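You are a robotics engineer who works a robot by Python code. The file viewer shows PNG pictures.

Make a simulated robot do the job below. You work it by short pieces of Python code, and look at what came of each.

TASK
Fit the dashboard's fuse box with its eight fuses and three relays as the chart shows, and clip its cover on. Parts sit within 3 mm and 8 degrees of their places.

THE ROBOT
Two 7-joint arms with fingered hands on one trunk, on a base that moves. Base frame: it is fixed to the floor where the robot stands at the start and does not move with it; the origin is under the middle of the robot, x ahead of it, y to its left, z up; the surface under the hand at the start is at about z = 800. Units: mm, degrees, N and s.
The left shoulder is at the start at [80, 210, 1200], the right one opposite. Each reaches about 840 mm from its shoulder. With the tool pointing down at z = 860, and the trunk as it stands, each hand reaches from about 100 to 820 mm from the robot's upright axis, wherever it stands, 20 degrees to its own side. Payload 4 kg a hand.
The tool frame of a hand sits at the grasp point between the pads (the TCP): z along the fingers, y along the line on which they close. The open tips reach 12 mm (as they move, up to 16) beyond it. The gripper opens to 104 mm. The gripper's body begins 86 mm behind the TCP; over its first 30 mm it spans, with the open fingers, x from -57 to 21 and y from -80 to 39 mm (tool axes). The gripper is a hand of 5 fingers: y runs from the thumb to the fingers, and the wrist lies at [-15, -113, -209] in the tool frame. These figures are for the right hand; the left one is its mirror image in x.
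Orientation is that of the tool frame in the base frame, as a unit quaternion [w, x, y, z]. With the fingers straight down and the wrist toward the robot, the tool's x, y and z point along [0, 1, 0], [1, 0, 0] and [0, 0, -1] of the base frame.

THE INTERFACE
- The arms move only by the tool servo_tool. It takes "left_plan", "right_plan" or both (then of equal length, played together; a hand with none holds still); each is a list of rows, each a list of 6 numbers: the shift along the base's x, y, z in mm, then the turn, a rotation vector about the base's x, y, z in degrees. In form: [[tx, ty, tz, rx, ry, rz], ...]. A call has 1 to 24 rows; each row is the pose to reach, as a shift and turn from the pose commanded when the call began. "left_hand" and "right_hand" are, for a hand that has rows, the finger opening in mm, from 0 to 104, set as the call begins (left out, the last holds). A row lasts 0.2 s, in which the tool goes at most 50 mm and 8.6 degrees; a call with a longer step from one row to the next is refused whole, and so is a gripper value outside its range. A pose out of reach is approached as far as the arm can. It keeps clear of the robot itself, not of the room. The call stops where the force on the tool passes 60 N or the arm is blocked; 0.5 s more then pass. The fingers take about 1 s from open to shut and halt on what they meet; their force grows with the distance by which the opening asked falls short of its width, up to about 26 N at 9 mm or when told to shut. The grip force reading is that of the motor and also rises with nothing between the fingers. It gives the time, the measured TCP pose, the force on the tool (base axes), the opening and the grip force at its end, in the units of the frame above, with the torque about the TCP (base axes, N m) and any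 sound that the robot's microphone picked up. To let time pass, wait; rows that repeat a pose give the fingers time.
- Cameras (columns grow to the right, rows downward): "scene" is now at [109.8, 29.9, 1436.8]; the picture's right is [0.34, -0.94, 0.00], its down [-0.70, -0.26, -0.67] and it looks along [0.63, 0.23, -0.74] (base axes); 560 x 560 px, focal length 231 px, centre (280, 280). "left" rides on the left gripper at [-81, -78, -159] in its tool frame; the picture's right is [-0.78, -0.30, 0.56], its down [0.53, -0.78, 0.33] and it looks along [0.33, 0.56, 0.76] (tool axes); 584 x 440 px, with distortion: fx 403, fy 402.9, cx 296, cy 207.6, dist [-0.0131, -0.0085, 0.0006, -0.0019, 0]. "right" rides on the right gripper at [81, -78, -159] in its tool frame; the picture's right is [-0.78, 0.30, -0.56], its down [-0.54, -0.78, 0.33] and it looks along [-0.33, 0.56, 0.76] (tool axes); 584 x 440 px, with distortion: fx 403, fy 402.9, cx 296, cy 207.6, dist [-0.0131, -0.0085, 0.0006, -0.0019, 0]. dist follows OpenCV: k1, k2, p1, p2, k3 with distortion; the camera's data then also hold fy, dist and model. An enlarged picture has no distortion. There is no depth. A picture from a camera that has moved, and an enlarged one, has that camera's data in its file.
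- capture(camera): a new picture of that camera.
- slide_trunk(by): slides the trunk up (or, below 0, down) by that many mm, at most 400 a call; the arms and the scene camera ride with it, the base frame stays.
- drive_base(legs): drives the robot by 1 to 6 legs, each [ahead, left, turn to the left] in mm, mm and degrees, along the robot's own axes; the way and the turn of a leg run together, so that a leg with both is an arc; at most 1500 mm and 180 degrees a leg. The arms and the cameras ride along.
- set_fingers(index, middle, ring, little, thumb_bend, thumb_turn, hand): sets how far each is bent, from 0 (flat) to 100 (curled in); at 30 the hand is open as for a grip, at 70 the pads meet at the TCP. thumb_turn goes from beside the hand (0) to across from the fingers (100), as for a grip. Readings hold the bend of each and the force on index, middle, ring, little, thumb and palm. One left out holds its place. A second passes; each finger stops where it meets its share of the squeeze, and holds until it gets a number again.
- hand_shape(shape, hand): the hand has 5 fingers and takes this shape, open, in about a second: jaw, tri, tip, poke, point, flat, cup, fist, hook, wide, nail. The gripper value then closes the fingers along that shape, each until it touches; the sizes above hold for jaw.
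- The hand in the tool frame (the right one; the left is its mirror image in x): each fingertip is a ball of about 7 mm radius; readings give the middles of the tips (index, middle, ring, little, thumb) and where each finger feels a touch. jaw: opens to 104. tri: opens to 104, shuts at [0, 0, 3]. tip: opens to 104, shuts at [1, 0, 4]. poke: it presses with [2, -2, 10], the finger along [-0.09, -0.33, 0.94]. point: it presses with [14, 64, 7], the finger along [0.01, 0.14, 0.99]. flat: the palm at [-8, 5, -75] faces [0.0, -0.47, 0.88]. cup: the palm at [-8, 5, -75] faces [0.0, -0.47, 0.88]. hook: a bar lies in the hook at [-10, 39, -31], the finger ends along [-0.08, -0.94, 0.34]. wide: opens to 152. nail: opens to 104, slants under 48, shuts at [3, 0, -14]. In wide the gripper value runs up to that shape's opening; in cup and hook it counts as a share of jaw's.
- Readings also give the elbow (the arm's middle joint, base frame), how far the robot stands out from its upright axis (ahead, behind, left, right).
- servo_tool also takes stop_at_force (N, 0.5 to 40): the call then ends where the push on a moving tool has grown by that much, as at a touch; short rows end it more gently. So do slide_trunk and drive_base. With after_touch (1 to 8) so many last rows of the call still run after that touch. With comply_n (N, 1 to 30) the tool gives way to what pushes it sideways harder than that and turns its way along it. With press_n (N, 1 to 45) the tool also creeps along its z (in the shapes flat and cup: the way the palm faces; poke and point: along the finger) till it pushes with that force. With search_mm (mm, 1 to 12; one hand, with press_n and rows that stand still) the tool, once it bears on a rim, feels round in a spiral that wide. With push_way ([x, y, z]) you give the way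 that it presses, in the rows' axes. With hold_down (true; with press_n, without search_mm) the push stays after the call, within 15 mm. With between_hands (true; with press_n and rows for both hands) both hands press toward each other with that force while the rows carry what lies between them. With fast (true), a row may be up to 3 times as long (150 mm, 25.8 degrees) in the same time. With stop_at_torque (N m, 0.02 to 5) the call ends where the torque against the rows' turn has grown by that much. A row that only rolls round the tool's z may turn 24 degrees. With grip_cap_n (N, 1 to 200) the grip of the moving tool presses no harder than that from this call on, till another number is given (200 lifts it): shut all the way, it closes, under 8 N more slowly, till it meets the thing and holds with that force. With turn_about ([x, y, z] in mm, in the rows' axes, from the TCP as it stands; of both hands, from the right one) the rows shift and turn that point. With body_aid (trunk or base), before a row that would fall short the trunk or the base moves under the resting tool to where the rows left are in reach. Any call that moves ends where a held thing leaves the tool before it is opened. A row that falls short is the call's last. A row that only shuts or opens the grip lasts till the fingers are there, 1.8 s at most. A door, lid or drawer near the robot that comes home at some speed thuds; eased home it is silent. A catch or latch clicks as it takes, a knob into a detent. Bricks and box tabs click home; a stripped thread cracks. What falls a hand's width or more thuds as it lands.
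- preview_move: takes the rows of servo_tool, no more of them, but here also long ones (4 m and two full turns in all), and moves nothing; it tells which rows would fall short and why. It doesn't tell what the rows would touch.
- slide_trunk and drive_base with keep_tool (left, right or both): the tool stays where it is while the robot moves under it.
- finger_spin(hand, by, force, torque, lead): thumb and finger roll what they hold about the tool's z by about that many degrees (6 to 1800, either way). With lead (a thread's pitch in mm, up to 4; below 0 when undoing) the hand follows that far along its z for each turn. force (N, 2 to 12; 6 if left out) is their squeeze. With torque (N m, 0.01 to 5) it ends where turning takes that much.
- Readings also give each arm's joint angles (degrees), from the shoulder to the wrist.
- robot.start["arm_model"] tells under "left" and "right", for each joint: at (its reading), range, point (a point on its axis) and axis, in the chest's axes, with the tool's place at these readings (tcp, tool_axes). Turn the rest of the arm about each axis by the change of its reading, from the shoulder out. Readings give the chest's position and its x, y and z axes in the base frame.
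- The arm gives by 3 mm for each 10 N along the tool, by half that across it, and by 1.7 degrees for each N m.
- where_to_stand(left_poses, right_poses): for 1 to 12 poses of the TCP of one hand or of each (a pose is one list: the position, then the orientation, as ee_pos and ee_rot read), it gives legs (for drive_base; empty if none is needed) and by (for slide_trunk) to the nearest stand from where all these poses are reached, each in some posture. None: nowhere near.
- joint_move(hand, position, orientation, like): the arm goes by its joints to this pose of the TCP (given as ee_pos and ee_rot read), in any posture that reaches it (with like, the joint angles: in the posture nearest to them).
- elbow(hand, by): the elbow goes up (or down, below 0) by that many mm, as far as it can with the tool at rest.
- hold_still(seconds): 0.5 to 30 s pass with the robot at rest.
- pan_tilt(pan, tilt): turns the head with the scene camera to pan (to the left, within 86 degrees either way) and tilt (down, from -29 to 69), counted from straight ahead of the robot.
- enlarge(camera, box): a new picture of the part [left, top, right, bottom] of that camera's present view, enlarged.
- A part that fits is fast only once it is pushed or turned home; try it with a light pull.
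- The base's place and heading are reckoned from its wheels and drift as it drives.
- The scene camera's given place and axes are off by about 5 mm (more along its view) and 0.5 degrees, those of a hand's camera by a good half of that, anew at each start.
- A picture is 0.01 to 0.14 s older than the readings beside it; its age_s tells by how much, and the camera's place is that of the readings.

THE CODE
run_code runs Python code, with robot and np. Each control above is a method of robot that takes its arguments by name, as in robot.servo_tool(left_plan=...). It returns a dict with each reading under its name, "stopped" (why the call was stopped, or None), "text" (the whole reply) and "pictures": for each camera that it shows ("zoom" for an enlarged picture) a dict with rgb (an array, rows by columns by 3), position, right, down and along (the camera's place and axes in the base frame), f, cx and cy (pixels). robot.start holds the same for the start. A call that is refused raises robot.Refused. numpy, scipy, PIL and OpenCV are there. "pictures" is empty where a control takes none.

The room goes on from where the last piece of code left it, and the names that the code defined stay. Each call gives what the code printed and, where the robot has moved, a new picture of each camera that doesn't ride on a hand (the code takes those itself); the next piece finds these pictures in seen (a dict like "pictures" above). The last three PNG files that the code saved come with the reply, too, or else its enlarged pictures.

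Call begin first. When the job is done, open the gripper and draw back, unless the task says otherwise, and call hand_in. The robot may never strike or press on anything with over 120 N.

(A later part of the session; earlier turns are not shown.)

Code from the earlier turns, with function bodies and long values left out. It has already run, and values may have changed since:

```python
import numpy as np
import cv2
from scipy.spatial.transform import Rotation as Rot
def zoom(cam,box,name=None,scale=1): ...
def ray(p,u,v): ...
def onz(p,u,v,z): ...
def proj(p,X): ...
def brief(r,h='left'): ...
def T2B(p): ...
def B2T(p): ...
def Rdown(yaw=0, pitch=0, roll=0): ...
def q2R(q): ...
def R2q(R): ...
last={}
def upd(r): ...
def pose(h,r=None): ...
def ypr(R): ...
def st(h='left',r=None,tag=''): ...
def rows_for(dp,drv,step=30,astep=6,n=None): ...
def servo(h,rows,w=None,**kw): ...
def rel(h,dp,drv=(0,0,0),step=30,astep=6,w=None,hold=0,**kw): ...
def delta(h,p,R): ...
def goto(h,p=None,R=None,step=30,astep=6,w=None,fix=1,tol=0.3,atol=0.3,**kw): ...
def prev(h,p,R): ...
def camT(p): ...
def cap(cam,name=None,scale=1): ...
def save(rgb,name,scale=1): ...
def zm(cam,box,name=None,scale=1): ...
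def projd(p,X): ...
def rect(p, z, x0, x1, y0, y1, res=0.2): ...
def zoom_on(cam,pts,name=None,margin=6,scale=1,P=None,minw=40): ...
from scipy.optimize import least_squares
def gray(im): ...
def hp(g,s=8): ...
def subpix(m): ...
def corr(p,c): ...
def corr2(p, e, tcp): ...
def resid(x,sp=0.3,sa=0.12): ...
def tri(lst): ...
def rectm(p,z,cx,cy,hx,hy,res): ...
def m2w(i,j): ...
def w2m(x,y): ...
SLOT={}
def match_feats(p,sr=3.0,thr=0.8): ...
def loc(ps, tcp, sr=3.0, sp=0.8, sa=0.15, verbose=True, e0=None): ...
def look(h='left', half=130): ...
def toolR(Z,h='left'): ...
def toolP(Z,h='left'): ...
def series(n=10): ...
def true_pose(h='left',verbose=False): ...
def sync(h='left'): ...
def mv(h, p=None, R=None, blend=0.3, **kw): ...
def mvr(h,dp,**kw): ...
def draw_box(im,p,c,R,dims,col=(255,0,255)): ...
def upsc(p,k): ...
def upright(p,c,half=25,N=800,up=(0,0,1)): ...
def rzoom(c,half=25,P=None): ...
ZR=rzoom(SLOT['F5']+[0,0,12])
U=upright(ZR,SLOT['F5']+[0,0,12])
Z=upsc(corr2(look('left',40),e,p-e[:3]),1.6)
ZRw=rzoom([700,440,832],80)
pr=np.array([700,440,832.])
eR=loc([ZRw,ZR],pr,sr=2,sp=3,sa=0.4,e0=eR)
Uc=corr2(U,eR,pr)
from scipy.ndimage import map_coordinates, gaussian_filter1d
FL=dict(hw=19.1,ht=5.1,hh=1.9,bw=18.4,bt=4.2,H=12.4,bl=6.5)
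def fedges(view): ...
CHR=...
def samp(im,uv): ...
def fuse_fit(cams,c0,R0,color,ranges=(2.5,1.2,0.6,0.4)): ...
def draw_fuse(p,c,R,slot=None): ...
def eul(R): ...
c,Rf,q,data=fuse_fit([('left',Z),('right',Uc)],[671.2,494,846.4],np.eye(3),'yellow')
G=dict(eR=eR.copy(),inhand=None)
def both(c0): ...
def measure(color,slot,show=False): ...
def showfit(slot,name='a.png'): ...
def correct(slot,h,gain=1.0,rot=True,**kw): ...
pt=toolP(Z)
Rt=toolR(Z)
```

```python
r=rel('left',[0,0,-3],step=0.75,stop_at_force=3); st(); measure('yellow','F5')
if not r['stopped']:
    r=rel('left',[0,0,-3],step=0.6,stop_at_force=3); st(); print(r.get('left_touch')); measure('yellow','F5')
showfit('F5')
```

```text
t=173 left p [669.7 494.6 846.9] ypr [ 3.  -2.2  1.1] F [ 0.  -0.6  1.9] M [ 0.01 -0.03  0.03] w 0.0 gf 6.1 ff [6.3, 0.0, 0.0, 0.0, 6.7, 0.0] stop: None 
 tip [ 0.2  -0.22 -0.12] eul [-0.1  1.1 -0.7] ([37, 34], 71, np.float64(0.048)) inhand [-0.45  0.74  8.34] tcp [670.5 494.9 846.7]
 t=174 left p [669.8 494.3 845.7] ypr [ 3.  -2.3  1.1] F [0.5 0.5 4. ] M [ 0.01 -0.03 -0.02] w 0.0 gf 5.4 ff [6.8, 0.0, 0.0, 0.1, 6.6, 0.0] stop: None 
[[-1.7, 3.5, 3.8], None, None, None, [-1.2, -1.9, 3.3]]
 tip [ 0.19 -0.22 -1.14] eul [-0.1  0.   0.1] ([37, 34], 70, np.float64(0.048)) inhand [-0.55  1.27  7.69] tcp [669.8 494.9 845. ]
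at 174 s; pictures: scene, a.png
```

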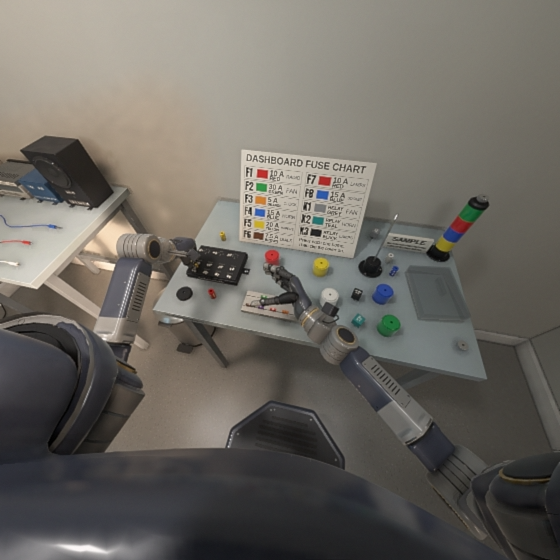

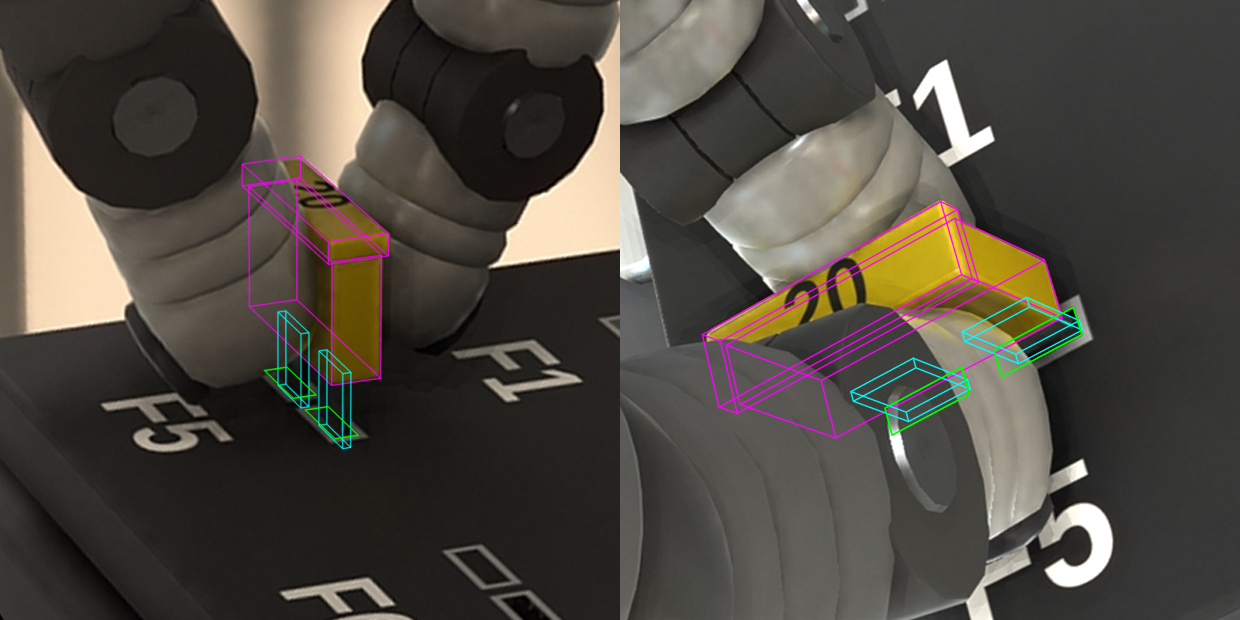

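```python
r=servo('left',[[0]*6]*3,0,grip_cap_n=12); st(); measure('yellow','F5')
for k in range(3):
    r=rel('left',[0,0,-1.5],step=0.5,stop_at_force=6); st(); print(r.get('left_touch')); measure('yellow','F5')
    if r['stopped'] or r['left_force'][2]>14: break
showfit('F5'); save(G['U']['rgb'],'b.png')
```

```text
t=175 left p [670.1 494.6 845.2] ypr [ 3.2 -2.4  1. ] F [-0.3  0.8  4.1] M [0.01 0.01 0.04] w 0.0 gf 12.6 ff [11.8, 0.1, 0.0, 0.1, 12.2, 0.1] stop: None 
 tip [ 0.24 -0.21 -1.28] eul [-0.2  3.   2. ] ([37, 34], 68, np.float64(0.04)) inhand [-1.08  1.43  7.35] tcp [670.  495.3 844.5]
 t=176 left p [670.7 495.3 845.2] ypr [ 3.2 -2.5  1.2] F [-0.5  1.   5.2] M [0.01 0.01 0.  ] w 0.0 gf 12.0 ff [11.8, 0.0, 0.0, 0.1, 12.8, 0.0] stop: None 
[[-2.5, 3.7, 3.2], None, None, None, [-1.2, -0.9, 3.3]]
 tip [ 0.21 -0.15 -1.38] eul [-0.1  4.3  2.2] ([36, 34], 64, np.float64(0.045)) inhand [-0.98  1.34  7.12] tcp [670.2 495.2 844.2]
 t=177 left p [669.9 495.  844.2] ypr [ 3.2 -2.5  1.2] F [-0.7  0.4  7.3] M [-0.02  0.02 -0.02] w 0.1 gf 12.2 ff [12.0, 0.0, 0.0, 0.0, 13.4, 0.1] stop: None 
[[-2.3, 4.6, 3.3], None, None, None, [-1.5, -0.9, 3.7]]
 tip [ 0.18 -0.14 -1.82] eul [0.1 5.6 3.5] ([36, 34], 65, np.float64(0.044)) inhand [-0.97  1.24  6.78] tcp [670.5 495.1 843.4]
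 t=178 left p [669.4 495.6 842.2] ypr [ 3.2 -2.7  1.2] F [ 1.6  0.8 10.4] M [-0.03 -0.03 -0.02] w 0.2 gf 11.6 ff [13.4, 0.1, 0.1, 0.0, 12.4, 0.0] stop: None 
[[-2.6, 4.2, 4.5], None, None, None, [-1.6, -0.1, 3.3]]
 tip [ 0.19 -0.14 -2.26] eul [-0.1  3.1  1.3] ([37, 34], 66, np.float64(0.042)) inhand [-1.16  1.76  6.68] tcp [669.6 495.5 842.8]
at 177 s; pictures: scene, a.png, b.png
```

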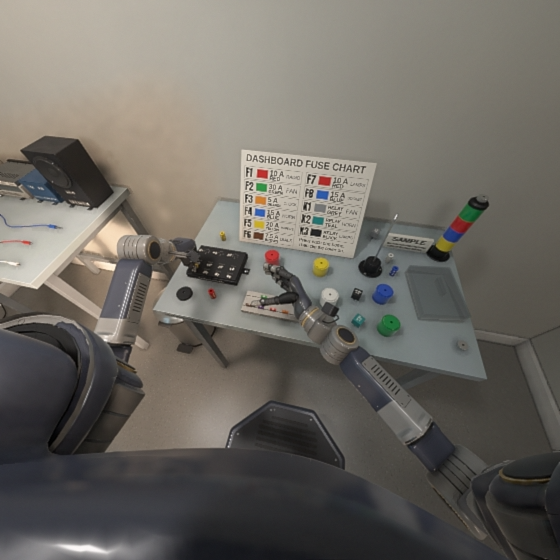

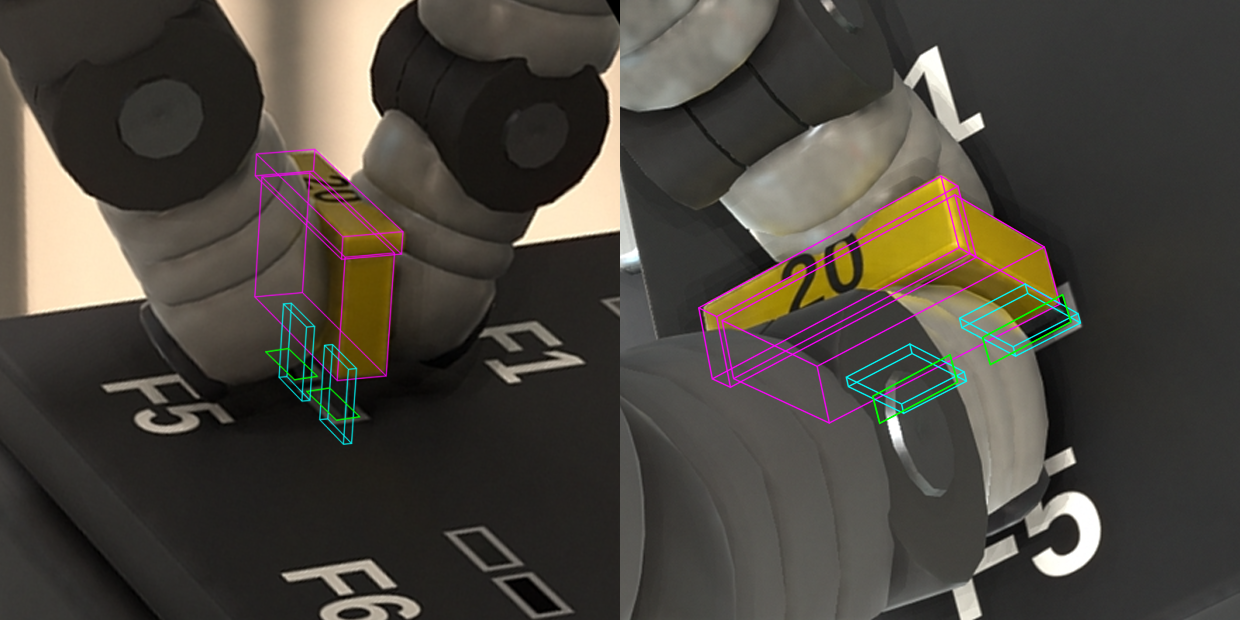

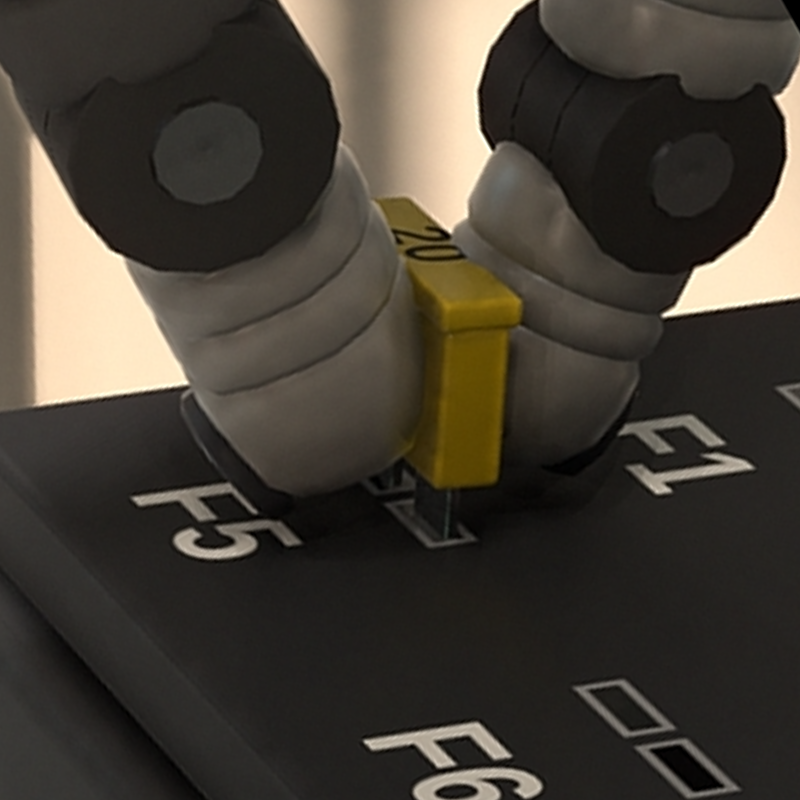

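```python
r=rel('left',[0,0,-1.5],step=0.5,stop_at_force=6); st(); print(r.get('left_touch')); measure('yellow','F5')
r=rel('left',[0,0,3],step=1); st(); measure('yellow','F5')
r=servo('left',[[0]*6]*5,13); st()
measure('yellow','F5',show='a.png'); save(G['U']['rgb'],'b.png')
```

```text
t=178 left p [669.8 495.7 841.8] ypr [ 3.3 -2.8  1.1] F [ 0.6  1.6 11.8] M [ 0.02 -0.02 -0.04] w 0.2 gf 12.3 ff [12.8, 0.0, 0.0, 0.0, 13.6, 0.1] stop: None 
[[-3.7, 3.4, 3.6], None, None, None, [-2.0, 0.0, 3.0]]
 tip [ 0.23 -0.14 -2.48] eul [-0.3  4.1  0.3] ([36, 34], 69, np.float64(0.037)) inhand [-1.09  1.66  6.4 ] tcp [669.9 495.5 842.3]
 t=179 left p [669.9 495.8 842.3] ypr [ 3.1 -2.4  1.1] F [0.5 0.7 6.3] M [-0.02 -0.    0.03] w 0.3 gf 12.0 ff [12.0, 0.0, 0.1, 0.0, 12.7, 0.0] stop: None 
 tip [ 0.19 -0.09 -2.52] eul [-0.1  4.1  0.4] ([36, 34], 67, np.float64(0.047)) inhand [-1.08  1.48  6.99] tcp [670.  495.6 842.9]
 t=182 left p [670.1 495.9 842.2] ypr [ 3.3 -2.3  1.1] F [-1.  -0.3  1.3] M [-0.03 -0.01  0.03] w 11.8 gf 0.0 ff [0.1, 0.0, 0.0, 0.0, 0.2, 0.0] stop: None 
 tip [ 0.04 -0.14 -2.19] eul [ 0.  -1.6  2.1] ([37, 34], 71, np.float64(0.042)) inhand [-1.44  0.49  6.54] tcp [670.2 495.7 842.8]
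at 182 s; pictures: scene, a.png, b.png
```

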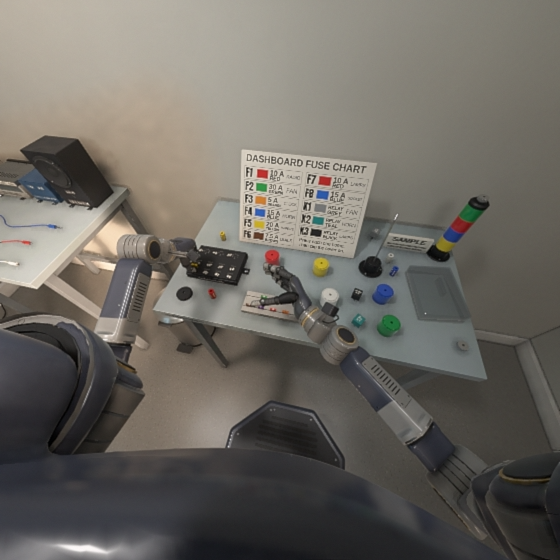

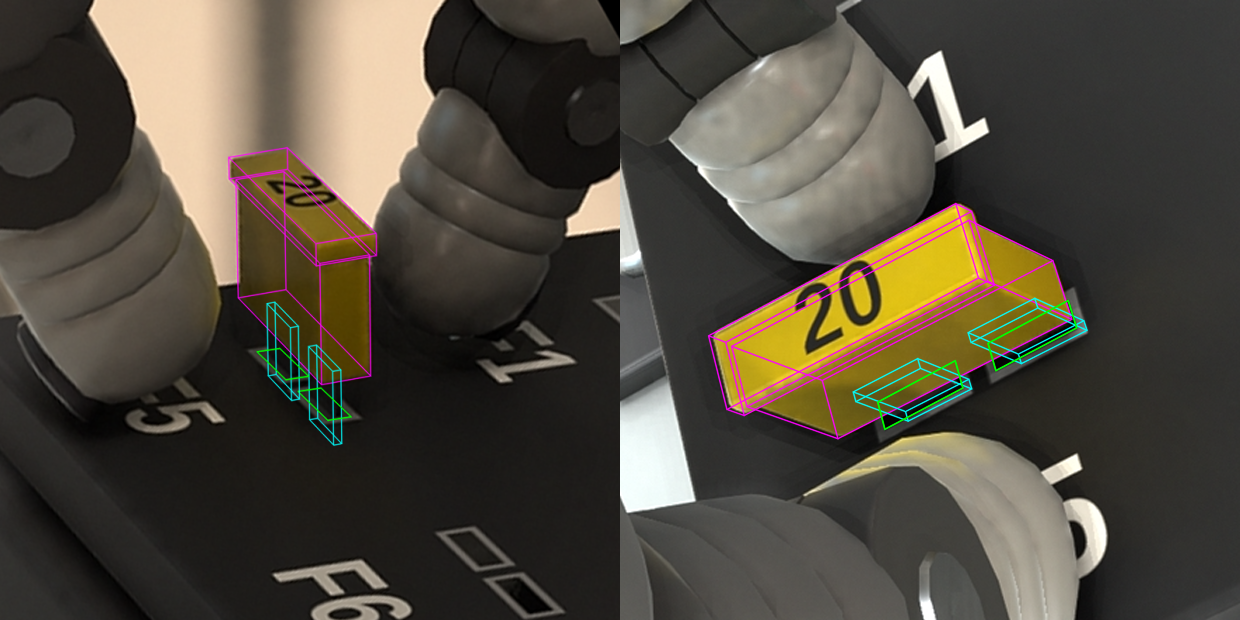

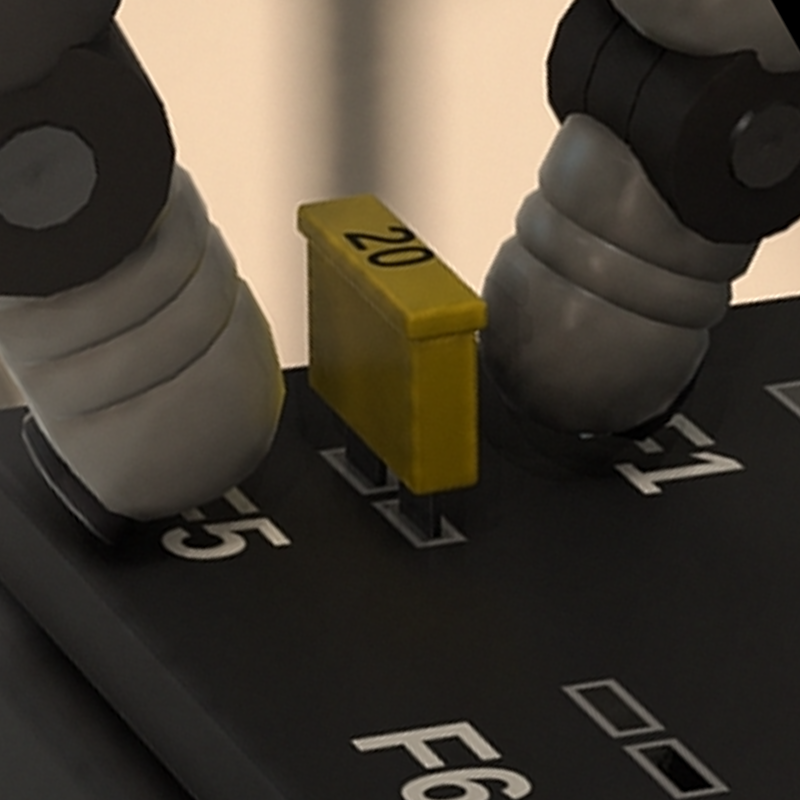

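```python
cF,RF=G['c'].copy(),G['Rf'].copy()
sync('left'); mvr('left',[0,0,40],step=6)
r=upd(robot.hand_shape(shape='poke',hand='left')); print(r['left_fingertips'],r['left_bend'])
top=cF+RF@[0,0,12.4]; print(top)
tipc=np.array(r['left_fingertips'][0])
mv('left',top+[0,0,16]-Rdown()@tipc,Rdown(),step=6); st()
upd(robot.hold_still(seconds=0.7))
Zl,U,pt,Rt=both(top+[0,0,3]); tw=pt+Rt@np.array(last['left_fingertips'][0]); print(pt,tw,tw-top)
def ball(p,c,rad=7,im=None):
    im=p['rgb'].copy() if im is None else im
    uv=projd(p,c)-.5; cv2.circle(im,tuple(int(round(a)) for a in uv),int(rad*p['f']/((c-p['position'])@p['along'])),(0,255,0),1); return im
save(np.hstack([cv2.resize(ball(U,tw),(620,620),interpolation=cv2.INTER_AREA),ball(Zl,tw)[:620,100:720]]),'a.png')
```

```text
[[-1.3, 2.9, 4.7], [8.6, -3.8, -41.4], [25.0, -5.9, -51.7], [37.9, -9.1, -55.8], [-12.7, 0.7, -36.9]] [70.0, 90.0, 93.0, 92.0, 100.0, 91.0]
[670.72054161 494.02213221 848.69052028]
 t=186 left p [669.3 495.2 868.2] ypr [ 0.  -0.3  0. ] F [ 0.1 -0.1 -0.8] M [ 0.02 -0.01 -0.01] w 0.0 gf 0.1 ff [0.1, 0.0, 0.0, 0.0, 0.1, 0.0] stop: None 
[667.49589286 495.08101448 867.04737339] [667.80881225 493.38677802 863.54571032] [-2.91172936 -0.6353542  14.85519004]
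at 187 s; pictures: scene, a.png
```

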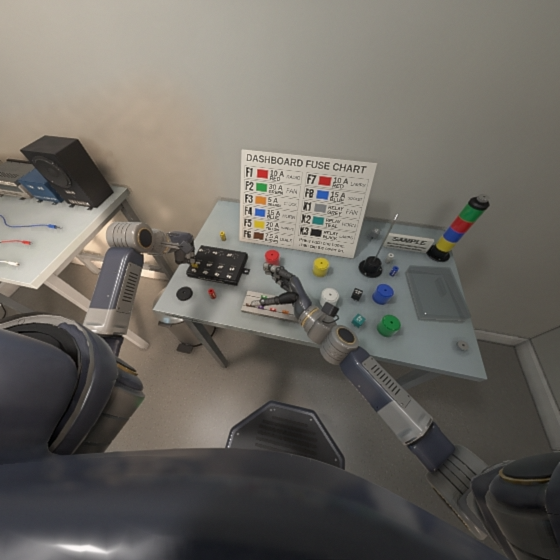

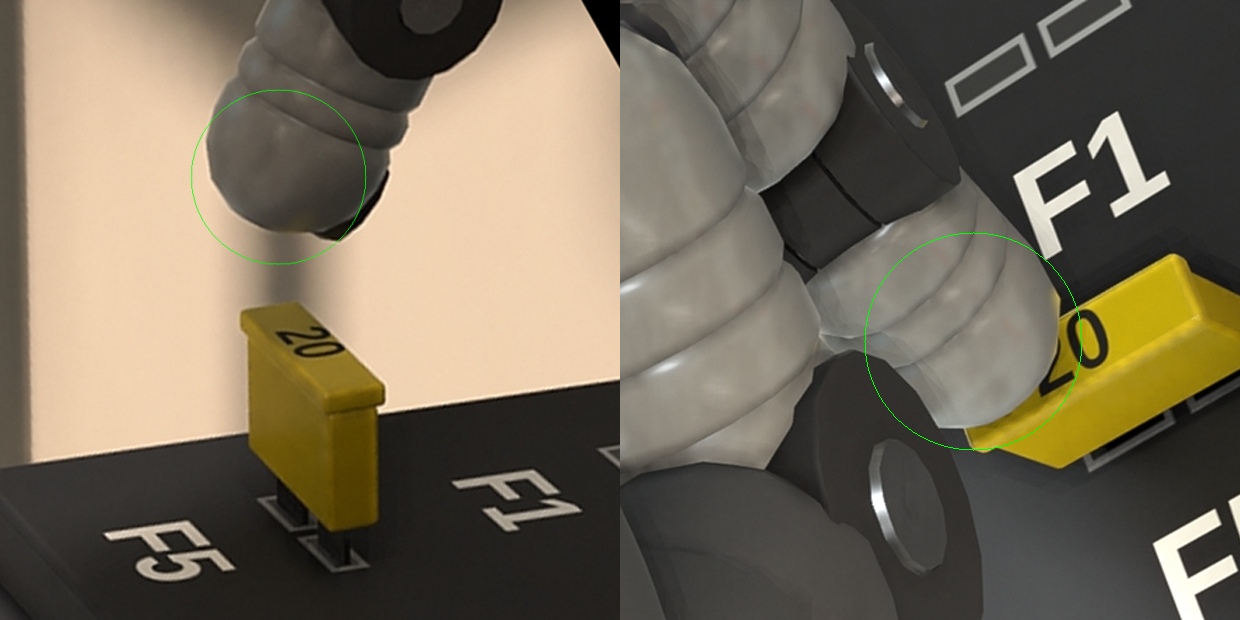

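```python
def meas_static(color,slot,c0,R0,show=None):
    Zl,U,pt,Rt=both(c0+[0,0,8])
    c,Rf,q,_=fuse_fit([('left',Zl),('right',U)],c0,R0,color)
    tip=c+Rf@[0,0,-6.5]-SLOT[slot]; G.update(c=c,Rf=Rf,pt=pt,Rt=Rt,tip=tip,q=q,Zl=Zl,U=U)
    tw=pt+Rt@np.array(last['left_fingertips'][0]); G['tw']=tw
    print(' tip',tip.round(2),'eul',eul(Rf).round(1),q,'finger-top',(tw-c-Rf@[0,0,12.4]).round(1),'tcp',pt.round(1))
    if show: showfit(slot,show)
rel('left',[1.8,0.7,-6],step=2); meas_static('yellow','F5',cF,RF)
r=rel('left',[0,0,-7],step=0.5,stop_at_force=3); st(); print(r.get('left_touch'),r['left_fingertips'][0]); meas_static('yellow','F5',cF,RF)
save(G['U']['rgb'],'b.png')
for k in range(3):
    r=rel('left',[0,0,-2],step=0.5); st(); print(r.get('left_touch'),r['left_fingertips'][0]); meas_static('yellow','F5',G['c'],G['Rf'])
    if abs(eul(G['Rf'])[1])>9: break
showfit('F5')
```

```text
tip [-0.14 -0.13 -2.2 ] eul [ 0.9 -1.4  2.2] ([31, 34], 64, np.float64(0.035)) finger-top [-1.4 -1.1  8.7] tcp [668.9 494.6 860.9]
STOPPED stopped in row 13 (left hand): the force on the tool changed by as much as was asked; the commanded pose now lies on the row's line, as far along as the tool got
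 t=192 left p [668.  493.8 858.5] ypr [ 0.  -0.3  0. ] F [-0.2 -1.1 -1. ] M [0.02 0.   0.  ] w 0.0 gf 0.2 ff [0.0, 0.1, 0.1, 0.0, 0.1, 0.1] stop: stopped in row 13 (left hand): the force on the tool changed by as much as was asked; the commanded pose now lies on the row's line, as far along as the tool got 
None [-2.8, -0.9, 3.3]
 tip [-0.01 -0.16 -2.06] eul [0.4 2.4 2. ] ([29, 31], 60, np.float64(0.033)) finger-top [-3.6 -2.4  5.6] tcp [669.3 494.5 857.7]
 t=193 left p [668.4 494.9 856.8] ypr [ 0.  -0.4  0.2] F [-0.4 -1.5  4.5] M [-0.04  0.    0.  ] w 0.0 gf 0.0 ff [5.2, 0.0, 0.0, 0.0, 0.0, 0.0] stop: None 
[[-5.1, 2.0, 10.7], None, None, None, None] [-2.1, -1.6, 3.3]
 tip [-0.02 -0.24 -2.16] eul [ 0.3 -1.   1.4] ([30, 31], 60, np.float64(0.036)) finger-top [-4.  -1.1  5.2] tcp [668.4 495.1 857.3]
 t=194 left p [671.2 493.6 857.7] ypr [ 0.  -0.2 -0.1] F [ 1.4 -0.5  6.1] M [-0.06 -0.05  0.01] w 0.0 gf 0.1 ff [6.3, 0.0, 0.0, 0.0, 0.0, 0.0] stop: None 
[[-5.6, 6.1, 11.2], None, None, None, None] [-2.1, 2.4, 4.0]
 tip [ 0.05 -0.08 -2.25] eul [ 0.7 15.6  1.2] ([30, 30], 58, np.float64(0.028)) finger-top [-3.8 -1.5  5.3] tcp [670.2 495.  857.2]
at 194 s; pictures: scene, b.png, a.png
```

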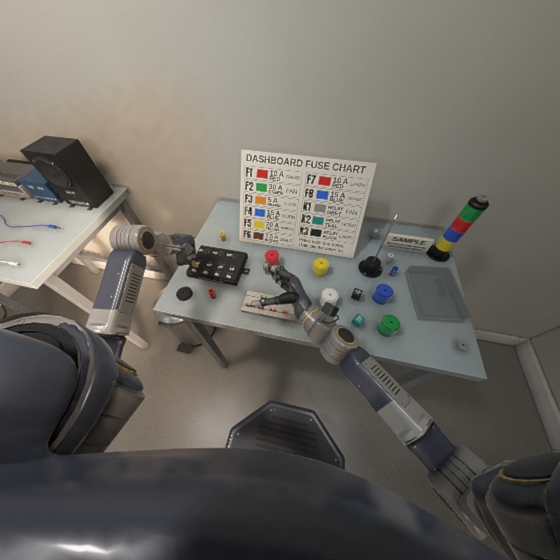

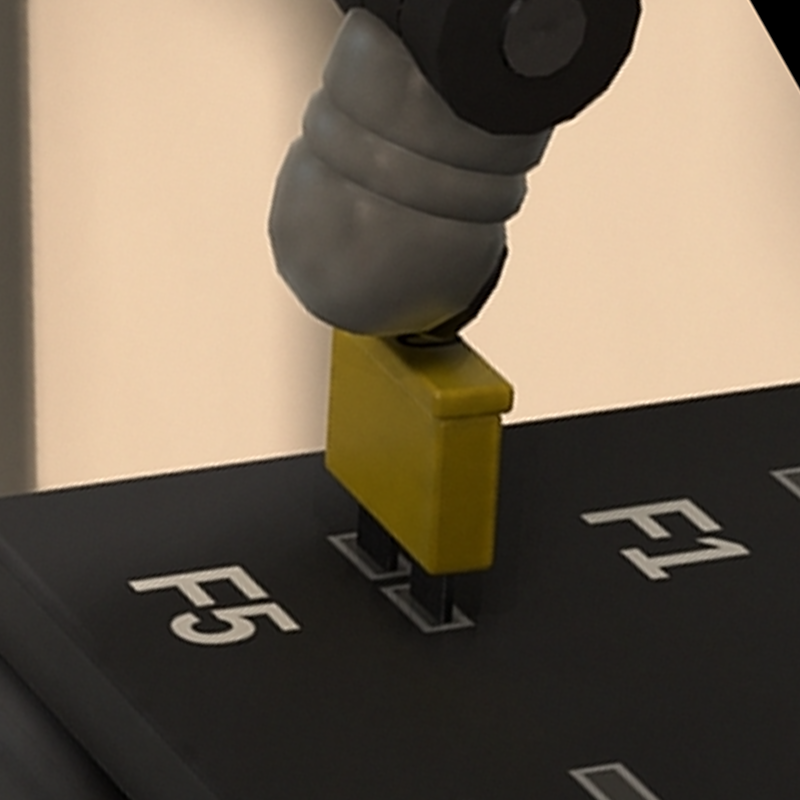

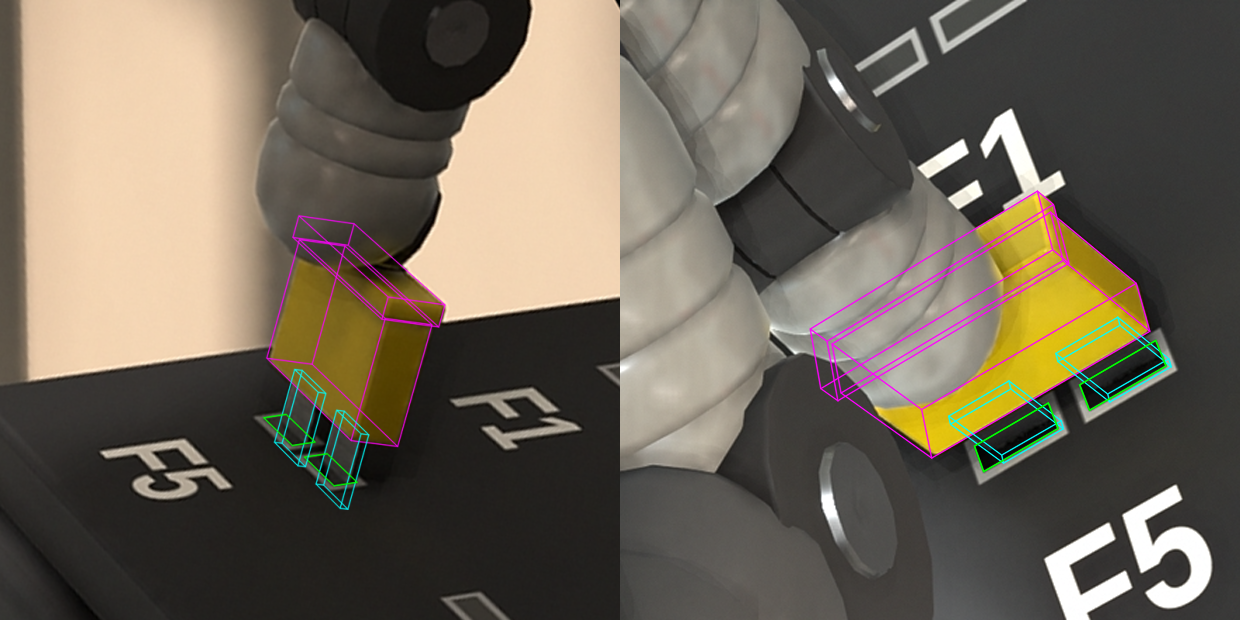

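```python
r=rel('left',[-4,0,0.5],step=1); st(); print(r.get('left_touch'),r['left_fingertips'][0]); meas_static('yellow','F5',G['c']-[1,0,0],Rot.from_euler('y',5,degrees=True).as_matrix())
r=rel('left',[0,0,10],step=2); sync('left'); mvr('left',[0,0,25],step=6)
r=upd(robot.hand_shape(shape='tip',hand='left')); r=servo('left',[[0]*6]*5,14); st(); print(r['left_fingertips'])
mv('left',[671,495,868],Rdown(0,-1),step=6); upd(robot.hold_still(seconds=0.7))
meas_static('yellow','F5',G['c'],G['Rf'],show='a.png')
```

```text
t=196 left p [664.4 494.3 855.5] ypr [ 0.2 -0.2 -0. ] F [-0.5  0.1  6.7] M [ 0.    0.01 -0.03] w 0.0 gf 0.1 ff [6.0, 0.1, 0.1, 0.0, 0.0, 0.0] stop: None 
[[-4.6, 2.4, 9.8], None, None, None, None] [-3.2, -2.0, 1.5]
 tip [-3.14  0.16 -2.41] eul [26.4 -9.3  5.6] ([17, 24], 25, np.float64(0.095)) finger-top [-4.4 -0.7  6.7] tcp [663.8 494.5 856.4]
 t=203 left p [666.  495.7 888.9] ypr [ 0.2  0.  -0.2] F [-0.2  0.2  0.1] M [ 0.01 -0.03  0.01] w 12.8 gf 0.1 ff [0.1, 0.1, 0.0, 0.0, 0.1, 0.0] stop: None 
[[0.3, 13.8, 4.8], [9.4, -4.0, -47.4], [24.3, -7.0, -55.2], [35.8, -8.6, -61.6], [-1.1, -16.3, 3.1]]
 tip [-0.01  0.01 -2.72] eul [0.1 0.7 4.5] ([37, 34], 71, np.float64(0.021)) finger-top [14.3  2.9 14.7] tcp [671.9 496.  867.3]
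at 205 s; pictures: scene, a.png
```

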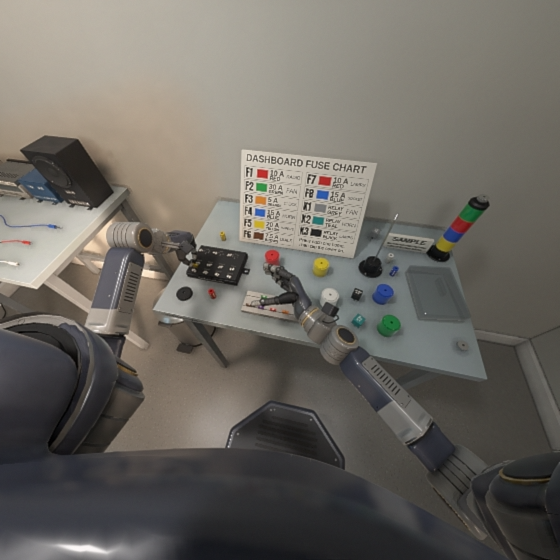

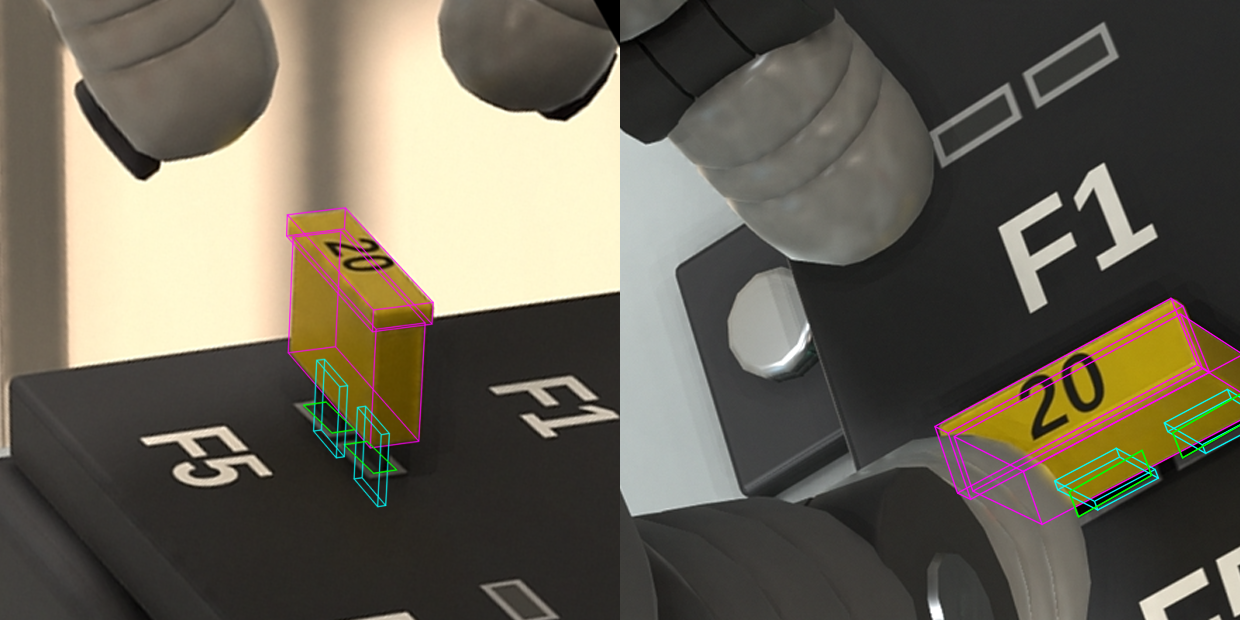

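```python
def go_true(target,R=None,n=2,gain=0.8,tol=0.45,step=3):
    for k in range(n+1):
        p,Rt,e=true_pose(); d=np.asarray(target)-p
        if np.abs(d).max()<tol or k==n: break
        rel('left',d*(1 if np.linalg.norm(d)>3 else gain),(0,0,0) if R is None else Rot.from_matrix(R@Rt.T).as_rotvec(degrees=True),step=step,astep=2)
    sync('left'); return p,Rt
print(go_true([670.6,494.8,846.4],Rdown(2,-1),n=3)[0])
meas_static('yellow','F5',G['c'],G['Rf']); st()
r=servo('left',[[0]*6]*6,0,grip_cap_n=6); st(); print(r['left_fingertips'],r.get('left_touch'))
meas_static('yellow','F5',G['c'],G['Rf'])
G['inhand']=(G['Rt'].T@(G['c']-G['pt']),G['Rt'].T@G['Rf'])
r=servo('left',[[0]*6]*4,0,grip_cap_n=18); st(); print(r['left_fingertips'],r.get('left_touch'))
measure('yellow','F5',show='a.png')
```

```text
[670.45700595 494.7639974  846.05079779]
 tip [-0.02  0.02 -2.65] eul [0.1 0.6 4.7] ([37, 34], 70, np.float64(0.015)) finger-top [13.   2.3 -6.7] tcp [670.5 494.8 846. ]
 t=208 left p [671.2 494.3 845.8] ypr [ 2.  -1.4  0.3] F [ 0.4 -0.2  0.1] M [-0.01  0.01 -0.01] w 12.8 gf 0.0 ff [0.1, 0.0, 0.0, 0.0, 0.1, 0.0] stop: None 
 t=210 left p [671.6 494.4 845.7] ypr [ 2.  -1.4  0.3] F [ 1.5  0.5 -0.1] M [-0.04 -0.06  0.01] w 0.1 gf 6.2 ff [8.5, 0.1, 0.1, 0.0, 6.6, 0.1] stop: None 
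[[-2.6, 3.5, 4.2], [8.9, -3.1, -58.3], [25.0, -5.2, -65.1], [36.6, -6.4, -69.4], [-0.3, -10.4, 3.3]] [[-0.8, 0.2, 4.1], None, None, None, [-0.4, -4.9, 1.8]]
 tip [ 0.04 -0.02 -2.51] eul [-0.6 -9.1  4.3] ([37, 33], 64, np.float64(0.048)) finger-top [ 6.3 -1.  -6.2] tcp [670.9 494.9 846. ]
 t=211 left p [672.5 494.  845.9] ypr [ 2.  -1.4  0.3] F [ 2.6 -0.1  0.3] M [-0.02 -0.03  0.01] w 0.1 gf 17.3 ff [18.7, 0.1, 0.1, 0.0, 16.1, 0.0] stop: None 
[[-0.8, 6.1, 3.1], [9.2, -2.2, -58.1], [24.6, -3.5, -64.7], [36.6, -6.4, -69.4], [0.3, -7.5, 1.7]] [[-1.4, 2.2, 4.1], None, None, None, [0.0, -2.0, 1.1]]
 tip [ 0.17  0.13 -2.33] eul [0.1 1.6 4.9] ([37, 34], 69, np.float64(0.047)) inhand [-0.53  0.13  8.76] tcp [671.2 494.9 844.9]
at 211 s; pictures: scene, a.png
```

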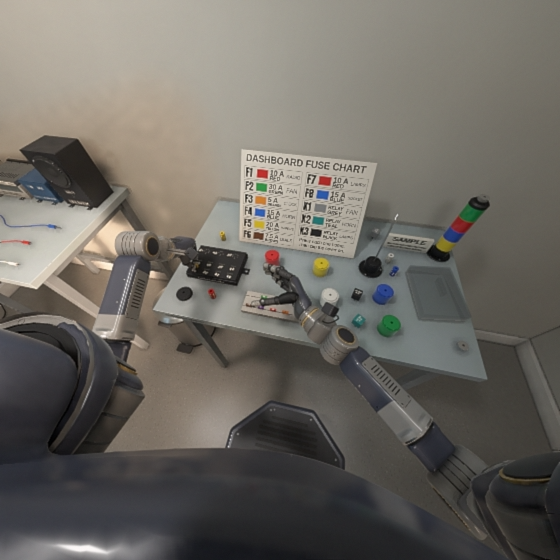

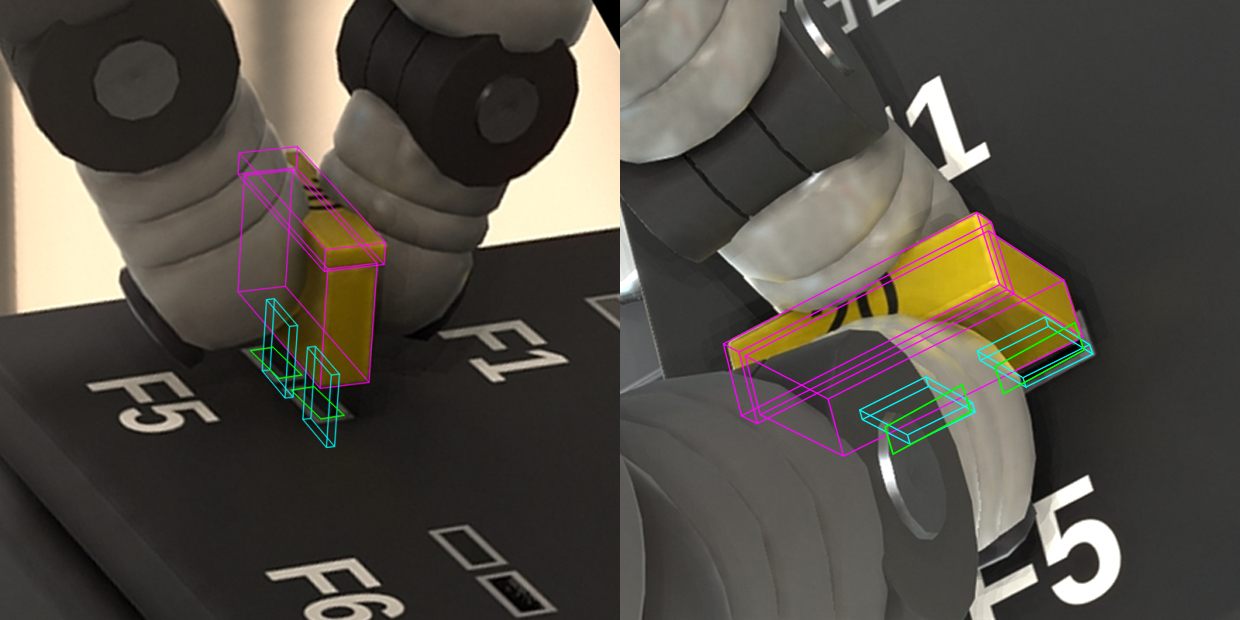

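```python
for k in range(6):
    r=rel('left',[0,0.15,-1.8],step=0.6); st(); print(r.get('left_touch'),r['left_fingertips'][0],r['left_fingertips'][4]); measure('yellow','F5')
    if r['stopped'] or r['left_force'][2]>24 or abs(eul(G['Rf'])[1])>10: break
showfit('F5'); save(G['U']['rgb'],'b.png')
```

```text
t=212 left p [672.2 494.1 845.8] ypr [ 2.  -1.5  0.3] F [ 3.4 -1.1 -0.7] M [ 0.02 -0.06  0.  ] w 0.1 gf 17.3 ff [18.9, 0.0, 0.1, 0.0, 16.2, 0.0] stop: None 
[[-1.6, 2.2, 3.8], None, None, None, [-0.1, -1.7, 1.1]] [-0.8, 6.1, 3.1] [0.3, -7.5, 1.7]
 tip [ 0.14  0.07 -2.26] eul [0.1 1.3 4.5] ([37, 34], 68, np.float64(0.038)) inhand [-0.65  0.26  8.57] tcp [671.  495.  844.8]
 t=213 left p [672.5 493.9 845.4] ypr [ 2.  -1.6  0.6] F [2.8 1.8 3.1] M [ 0.02 -0.06  0.01] w 0.1 gf 17.7 ff [19.1, 0.1, 0.0, 0.1, 16.5, 0.1] stop: None 
[[-0.8, 2.4, 3.9], None, None, None, [0.5, -2.6, 3.2]] [-0.8, 6.1, 3.1] [0.3, -7.5, 1.7]
 tip [ 0.16  0.06 -2.24] eul [-0.1  2.   4.4] ([37, 34], 67, np.float64(0.047)) inhand [-0.43  0.14  8.17] tcp [671.3 494.8 844.4]
 t=214 left p [671.7 494.4 845.2] ypr [ 2.  -1.6  0.6] F [2.7 1.3 5.1] M [-0.03 -0.02  0.03] w 0.1 gf 17.8 ff [19.1, 0.0, 0.0, 0.1, 17.0, 0.0] stop: None 
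[[-0.6, 1.4, 4.5], None, None, None, [-0.5, -2.5, 2.4]] [-0.8, 6.1, 3.1] [0.3, -7.5, 1.7]
 tip [ 0.14  0.04 -2.3 ] eul [-0.1  2.2  4.4] ([37, 34], 68, np.float64(0.037)) inhand [-0.39  0.09  7.97] tcp [671.3 494.7 844.1]
 t=215 left p [671.7 494.2 844.7] ypr [ 2.  -1.7  0.4] F [2.3 1.3 9.4] M [ 0.02 -0.02  0.  ] w 0.1 gf 17.5 ff [19.4, 0.0, 0.0, 0.0, 17.6, 0.0] stop: None 
[[-0.8, 1.9, 4.2], None, None, None, [0.2, -2.5, 1.8]] [-0.8, 6.1, 3.1] [0.3, -7.5, 1.7]
 tip [ 0.15  0.07 -2.39] eul [-0.   2.5  5. ] ([37, 34], 67, np.float64(0.015)) inhand [-0.33 -0.    7.55] tcp [671.4 494.6 843.6]
 t=215 left p [672.4 495.  843.9] ypr [ 2.  -1.7  0.4] F [2.9 0.8 8.9] M [-0.01 -0.03  0.04] w 0.1 gf 17.9 ff [19.5, 0.0, 0.1, 0.0, 17.7, 0.0] stop: None 
[[-0.9, 2.7, 3.7], None, None, None, [-0.5, -0.8, 1.8]] [-0.8, 6.1, 3.1] [0.3, -7.5, 1.7]
 tip [ 0.13  0.08 -2.8 ] eul [-0.1  2.3  4.9] ([37, 34], 66, np.float64(0.046)) inhand [-0.36  0.07  7.47] tcp [671.3 494.7 843.1]
 t=216 left p [670.6 495.3 842.3] ypr [ 2.1 -1.8  0.6] F [ 1.7  1.8 12.2] M [-0.01 -0.03  0.02] w 0.1 gf 17.3 ff [19.7, 0.0, 0.0, 0.0, 19.0, 0.0] stop: None 
[[-1.1, 2.1, 5.0], None, None, None, [-0.3, -1.6, 2.2]] [-1.8, 6.2, 4.3] [0.3, -7.5, 1.7]
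 tip [ 0.11  0.12 -3.24] eul [-0.2  2.8  5.5] ([37, 34], 68, np.float64(0.046)) inhand [-0.44 -0.06  7.24] tcp [671.5 494.7 842.5]
at 216 s; pictures: scene, a.png, b.png
```

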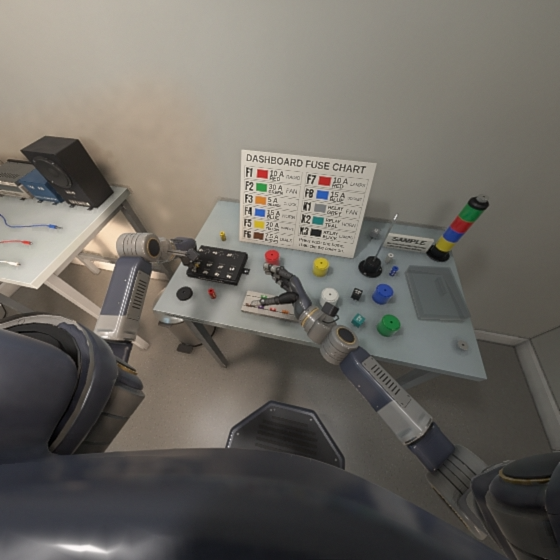

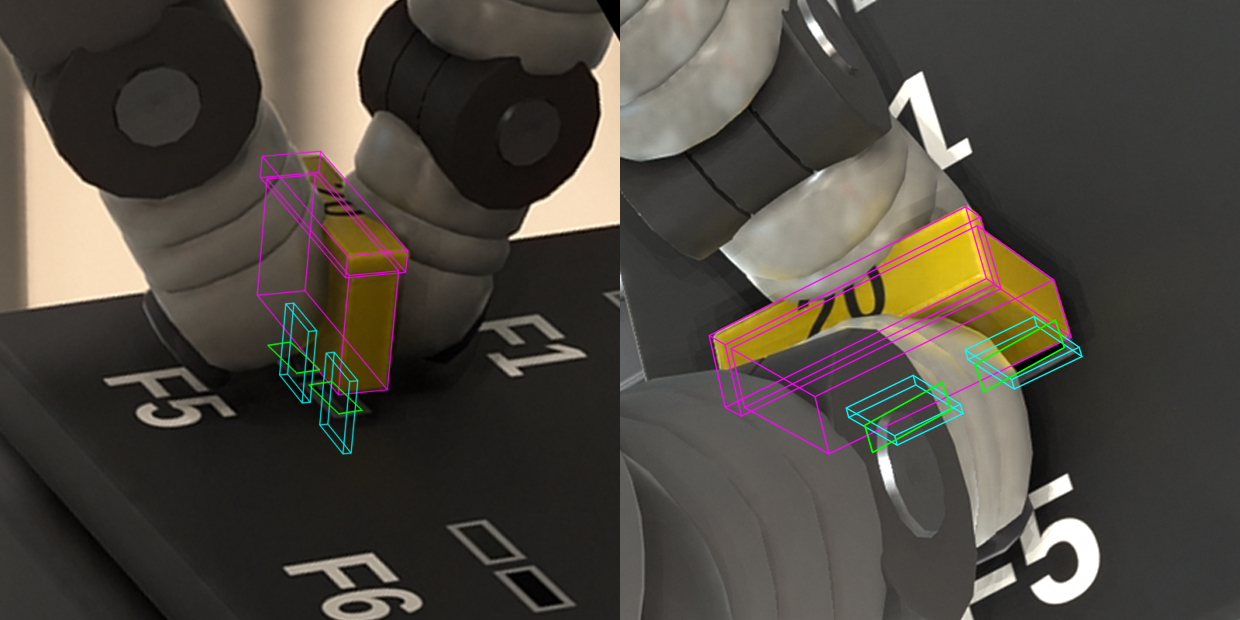

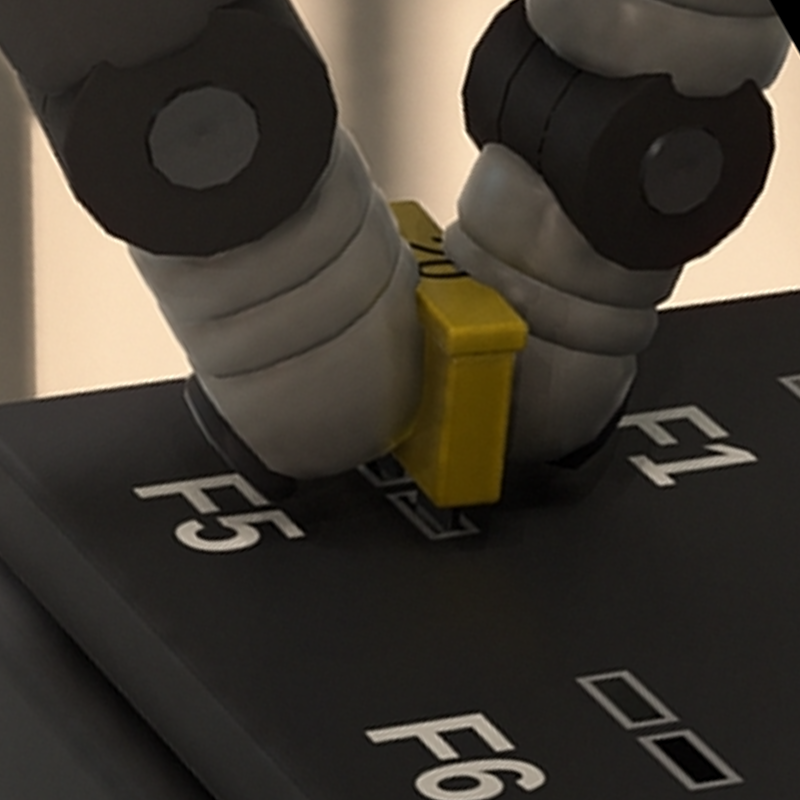

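```python
r=rel('left',[0,0,2.5],step=1); st()
r=servo('left',[[0]*6]*5,13,grip_cap_n=12); st()
r=rel('left',[0,0,22],step=3)
r=servo('left',[[0]*6]*6,0); st(); print(r['left_fingertips'])
meas_static('yellow','F5',G['c'],G['Rf']); save(G['U']['rgb'],'b.png')
```

```text
t=217 left p [670.3 495.4 842.2] ypr [ 2.1 -1.5  0.4] F [ 2.7 -0.6  6.9] M [ 0.   -0.05 -0.02] w 0.1 gf 18.0 ff [20.0, 0.0, 0.1, 0.0, 17.4, 0.1] stop: None 
 t=220 left p [671.6 495.9 842.5] ypr [ 2.  -1.5  0.4] F [-0.5  0.7  0.2] M [-0.01  0.03  0.  ] w 13.5 gf 0.1 ff [0.0, 0.0, 0.0, 0.0, 0.0, 0.1] stop: None 
 t=223 left p [670.5 495.2 860.1] ypr [ 1.9 -1.   0.3] F [ 0.4  0.3 -0.5] M [-0.03 -0.01  0.  ] w 0.0 gf 12.4 ff [0.0, 0.0, 0.0, 0.1, 0.0, 0.0] stop: None 
[[-1.9, 4.3, 3.6], [9.2, -3.9, -56.7], [24.8, -6.2, -63.7], [36.1, -6.9, -70.1], [0.8, -5.3, 2.0]]
 tip [-0.06  0.19 -3.77] eul [0.6 0.1 5.8] ([31, 33], 64, np.float64(0.039)) finger-top [3.5 0.3 9.3] tcp [670.3 495.2 859.8]
at 223 s; pictures: scene, b.png
```

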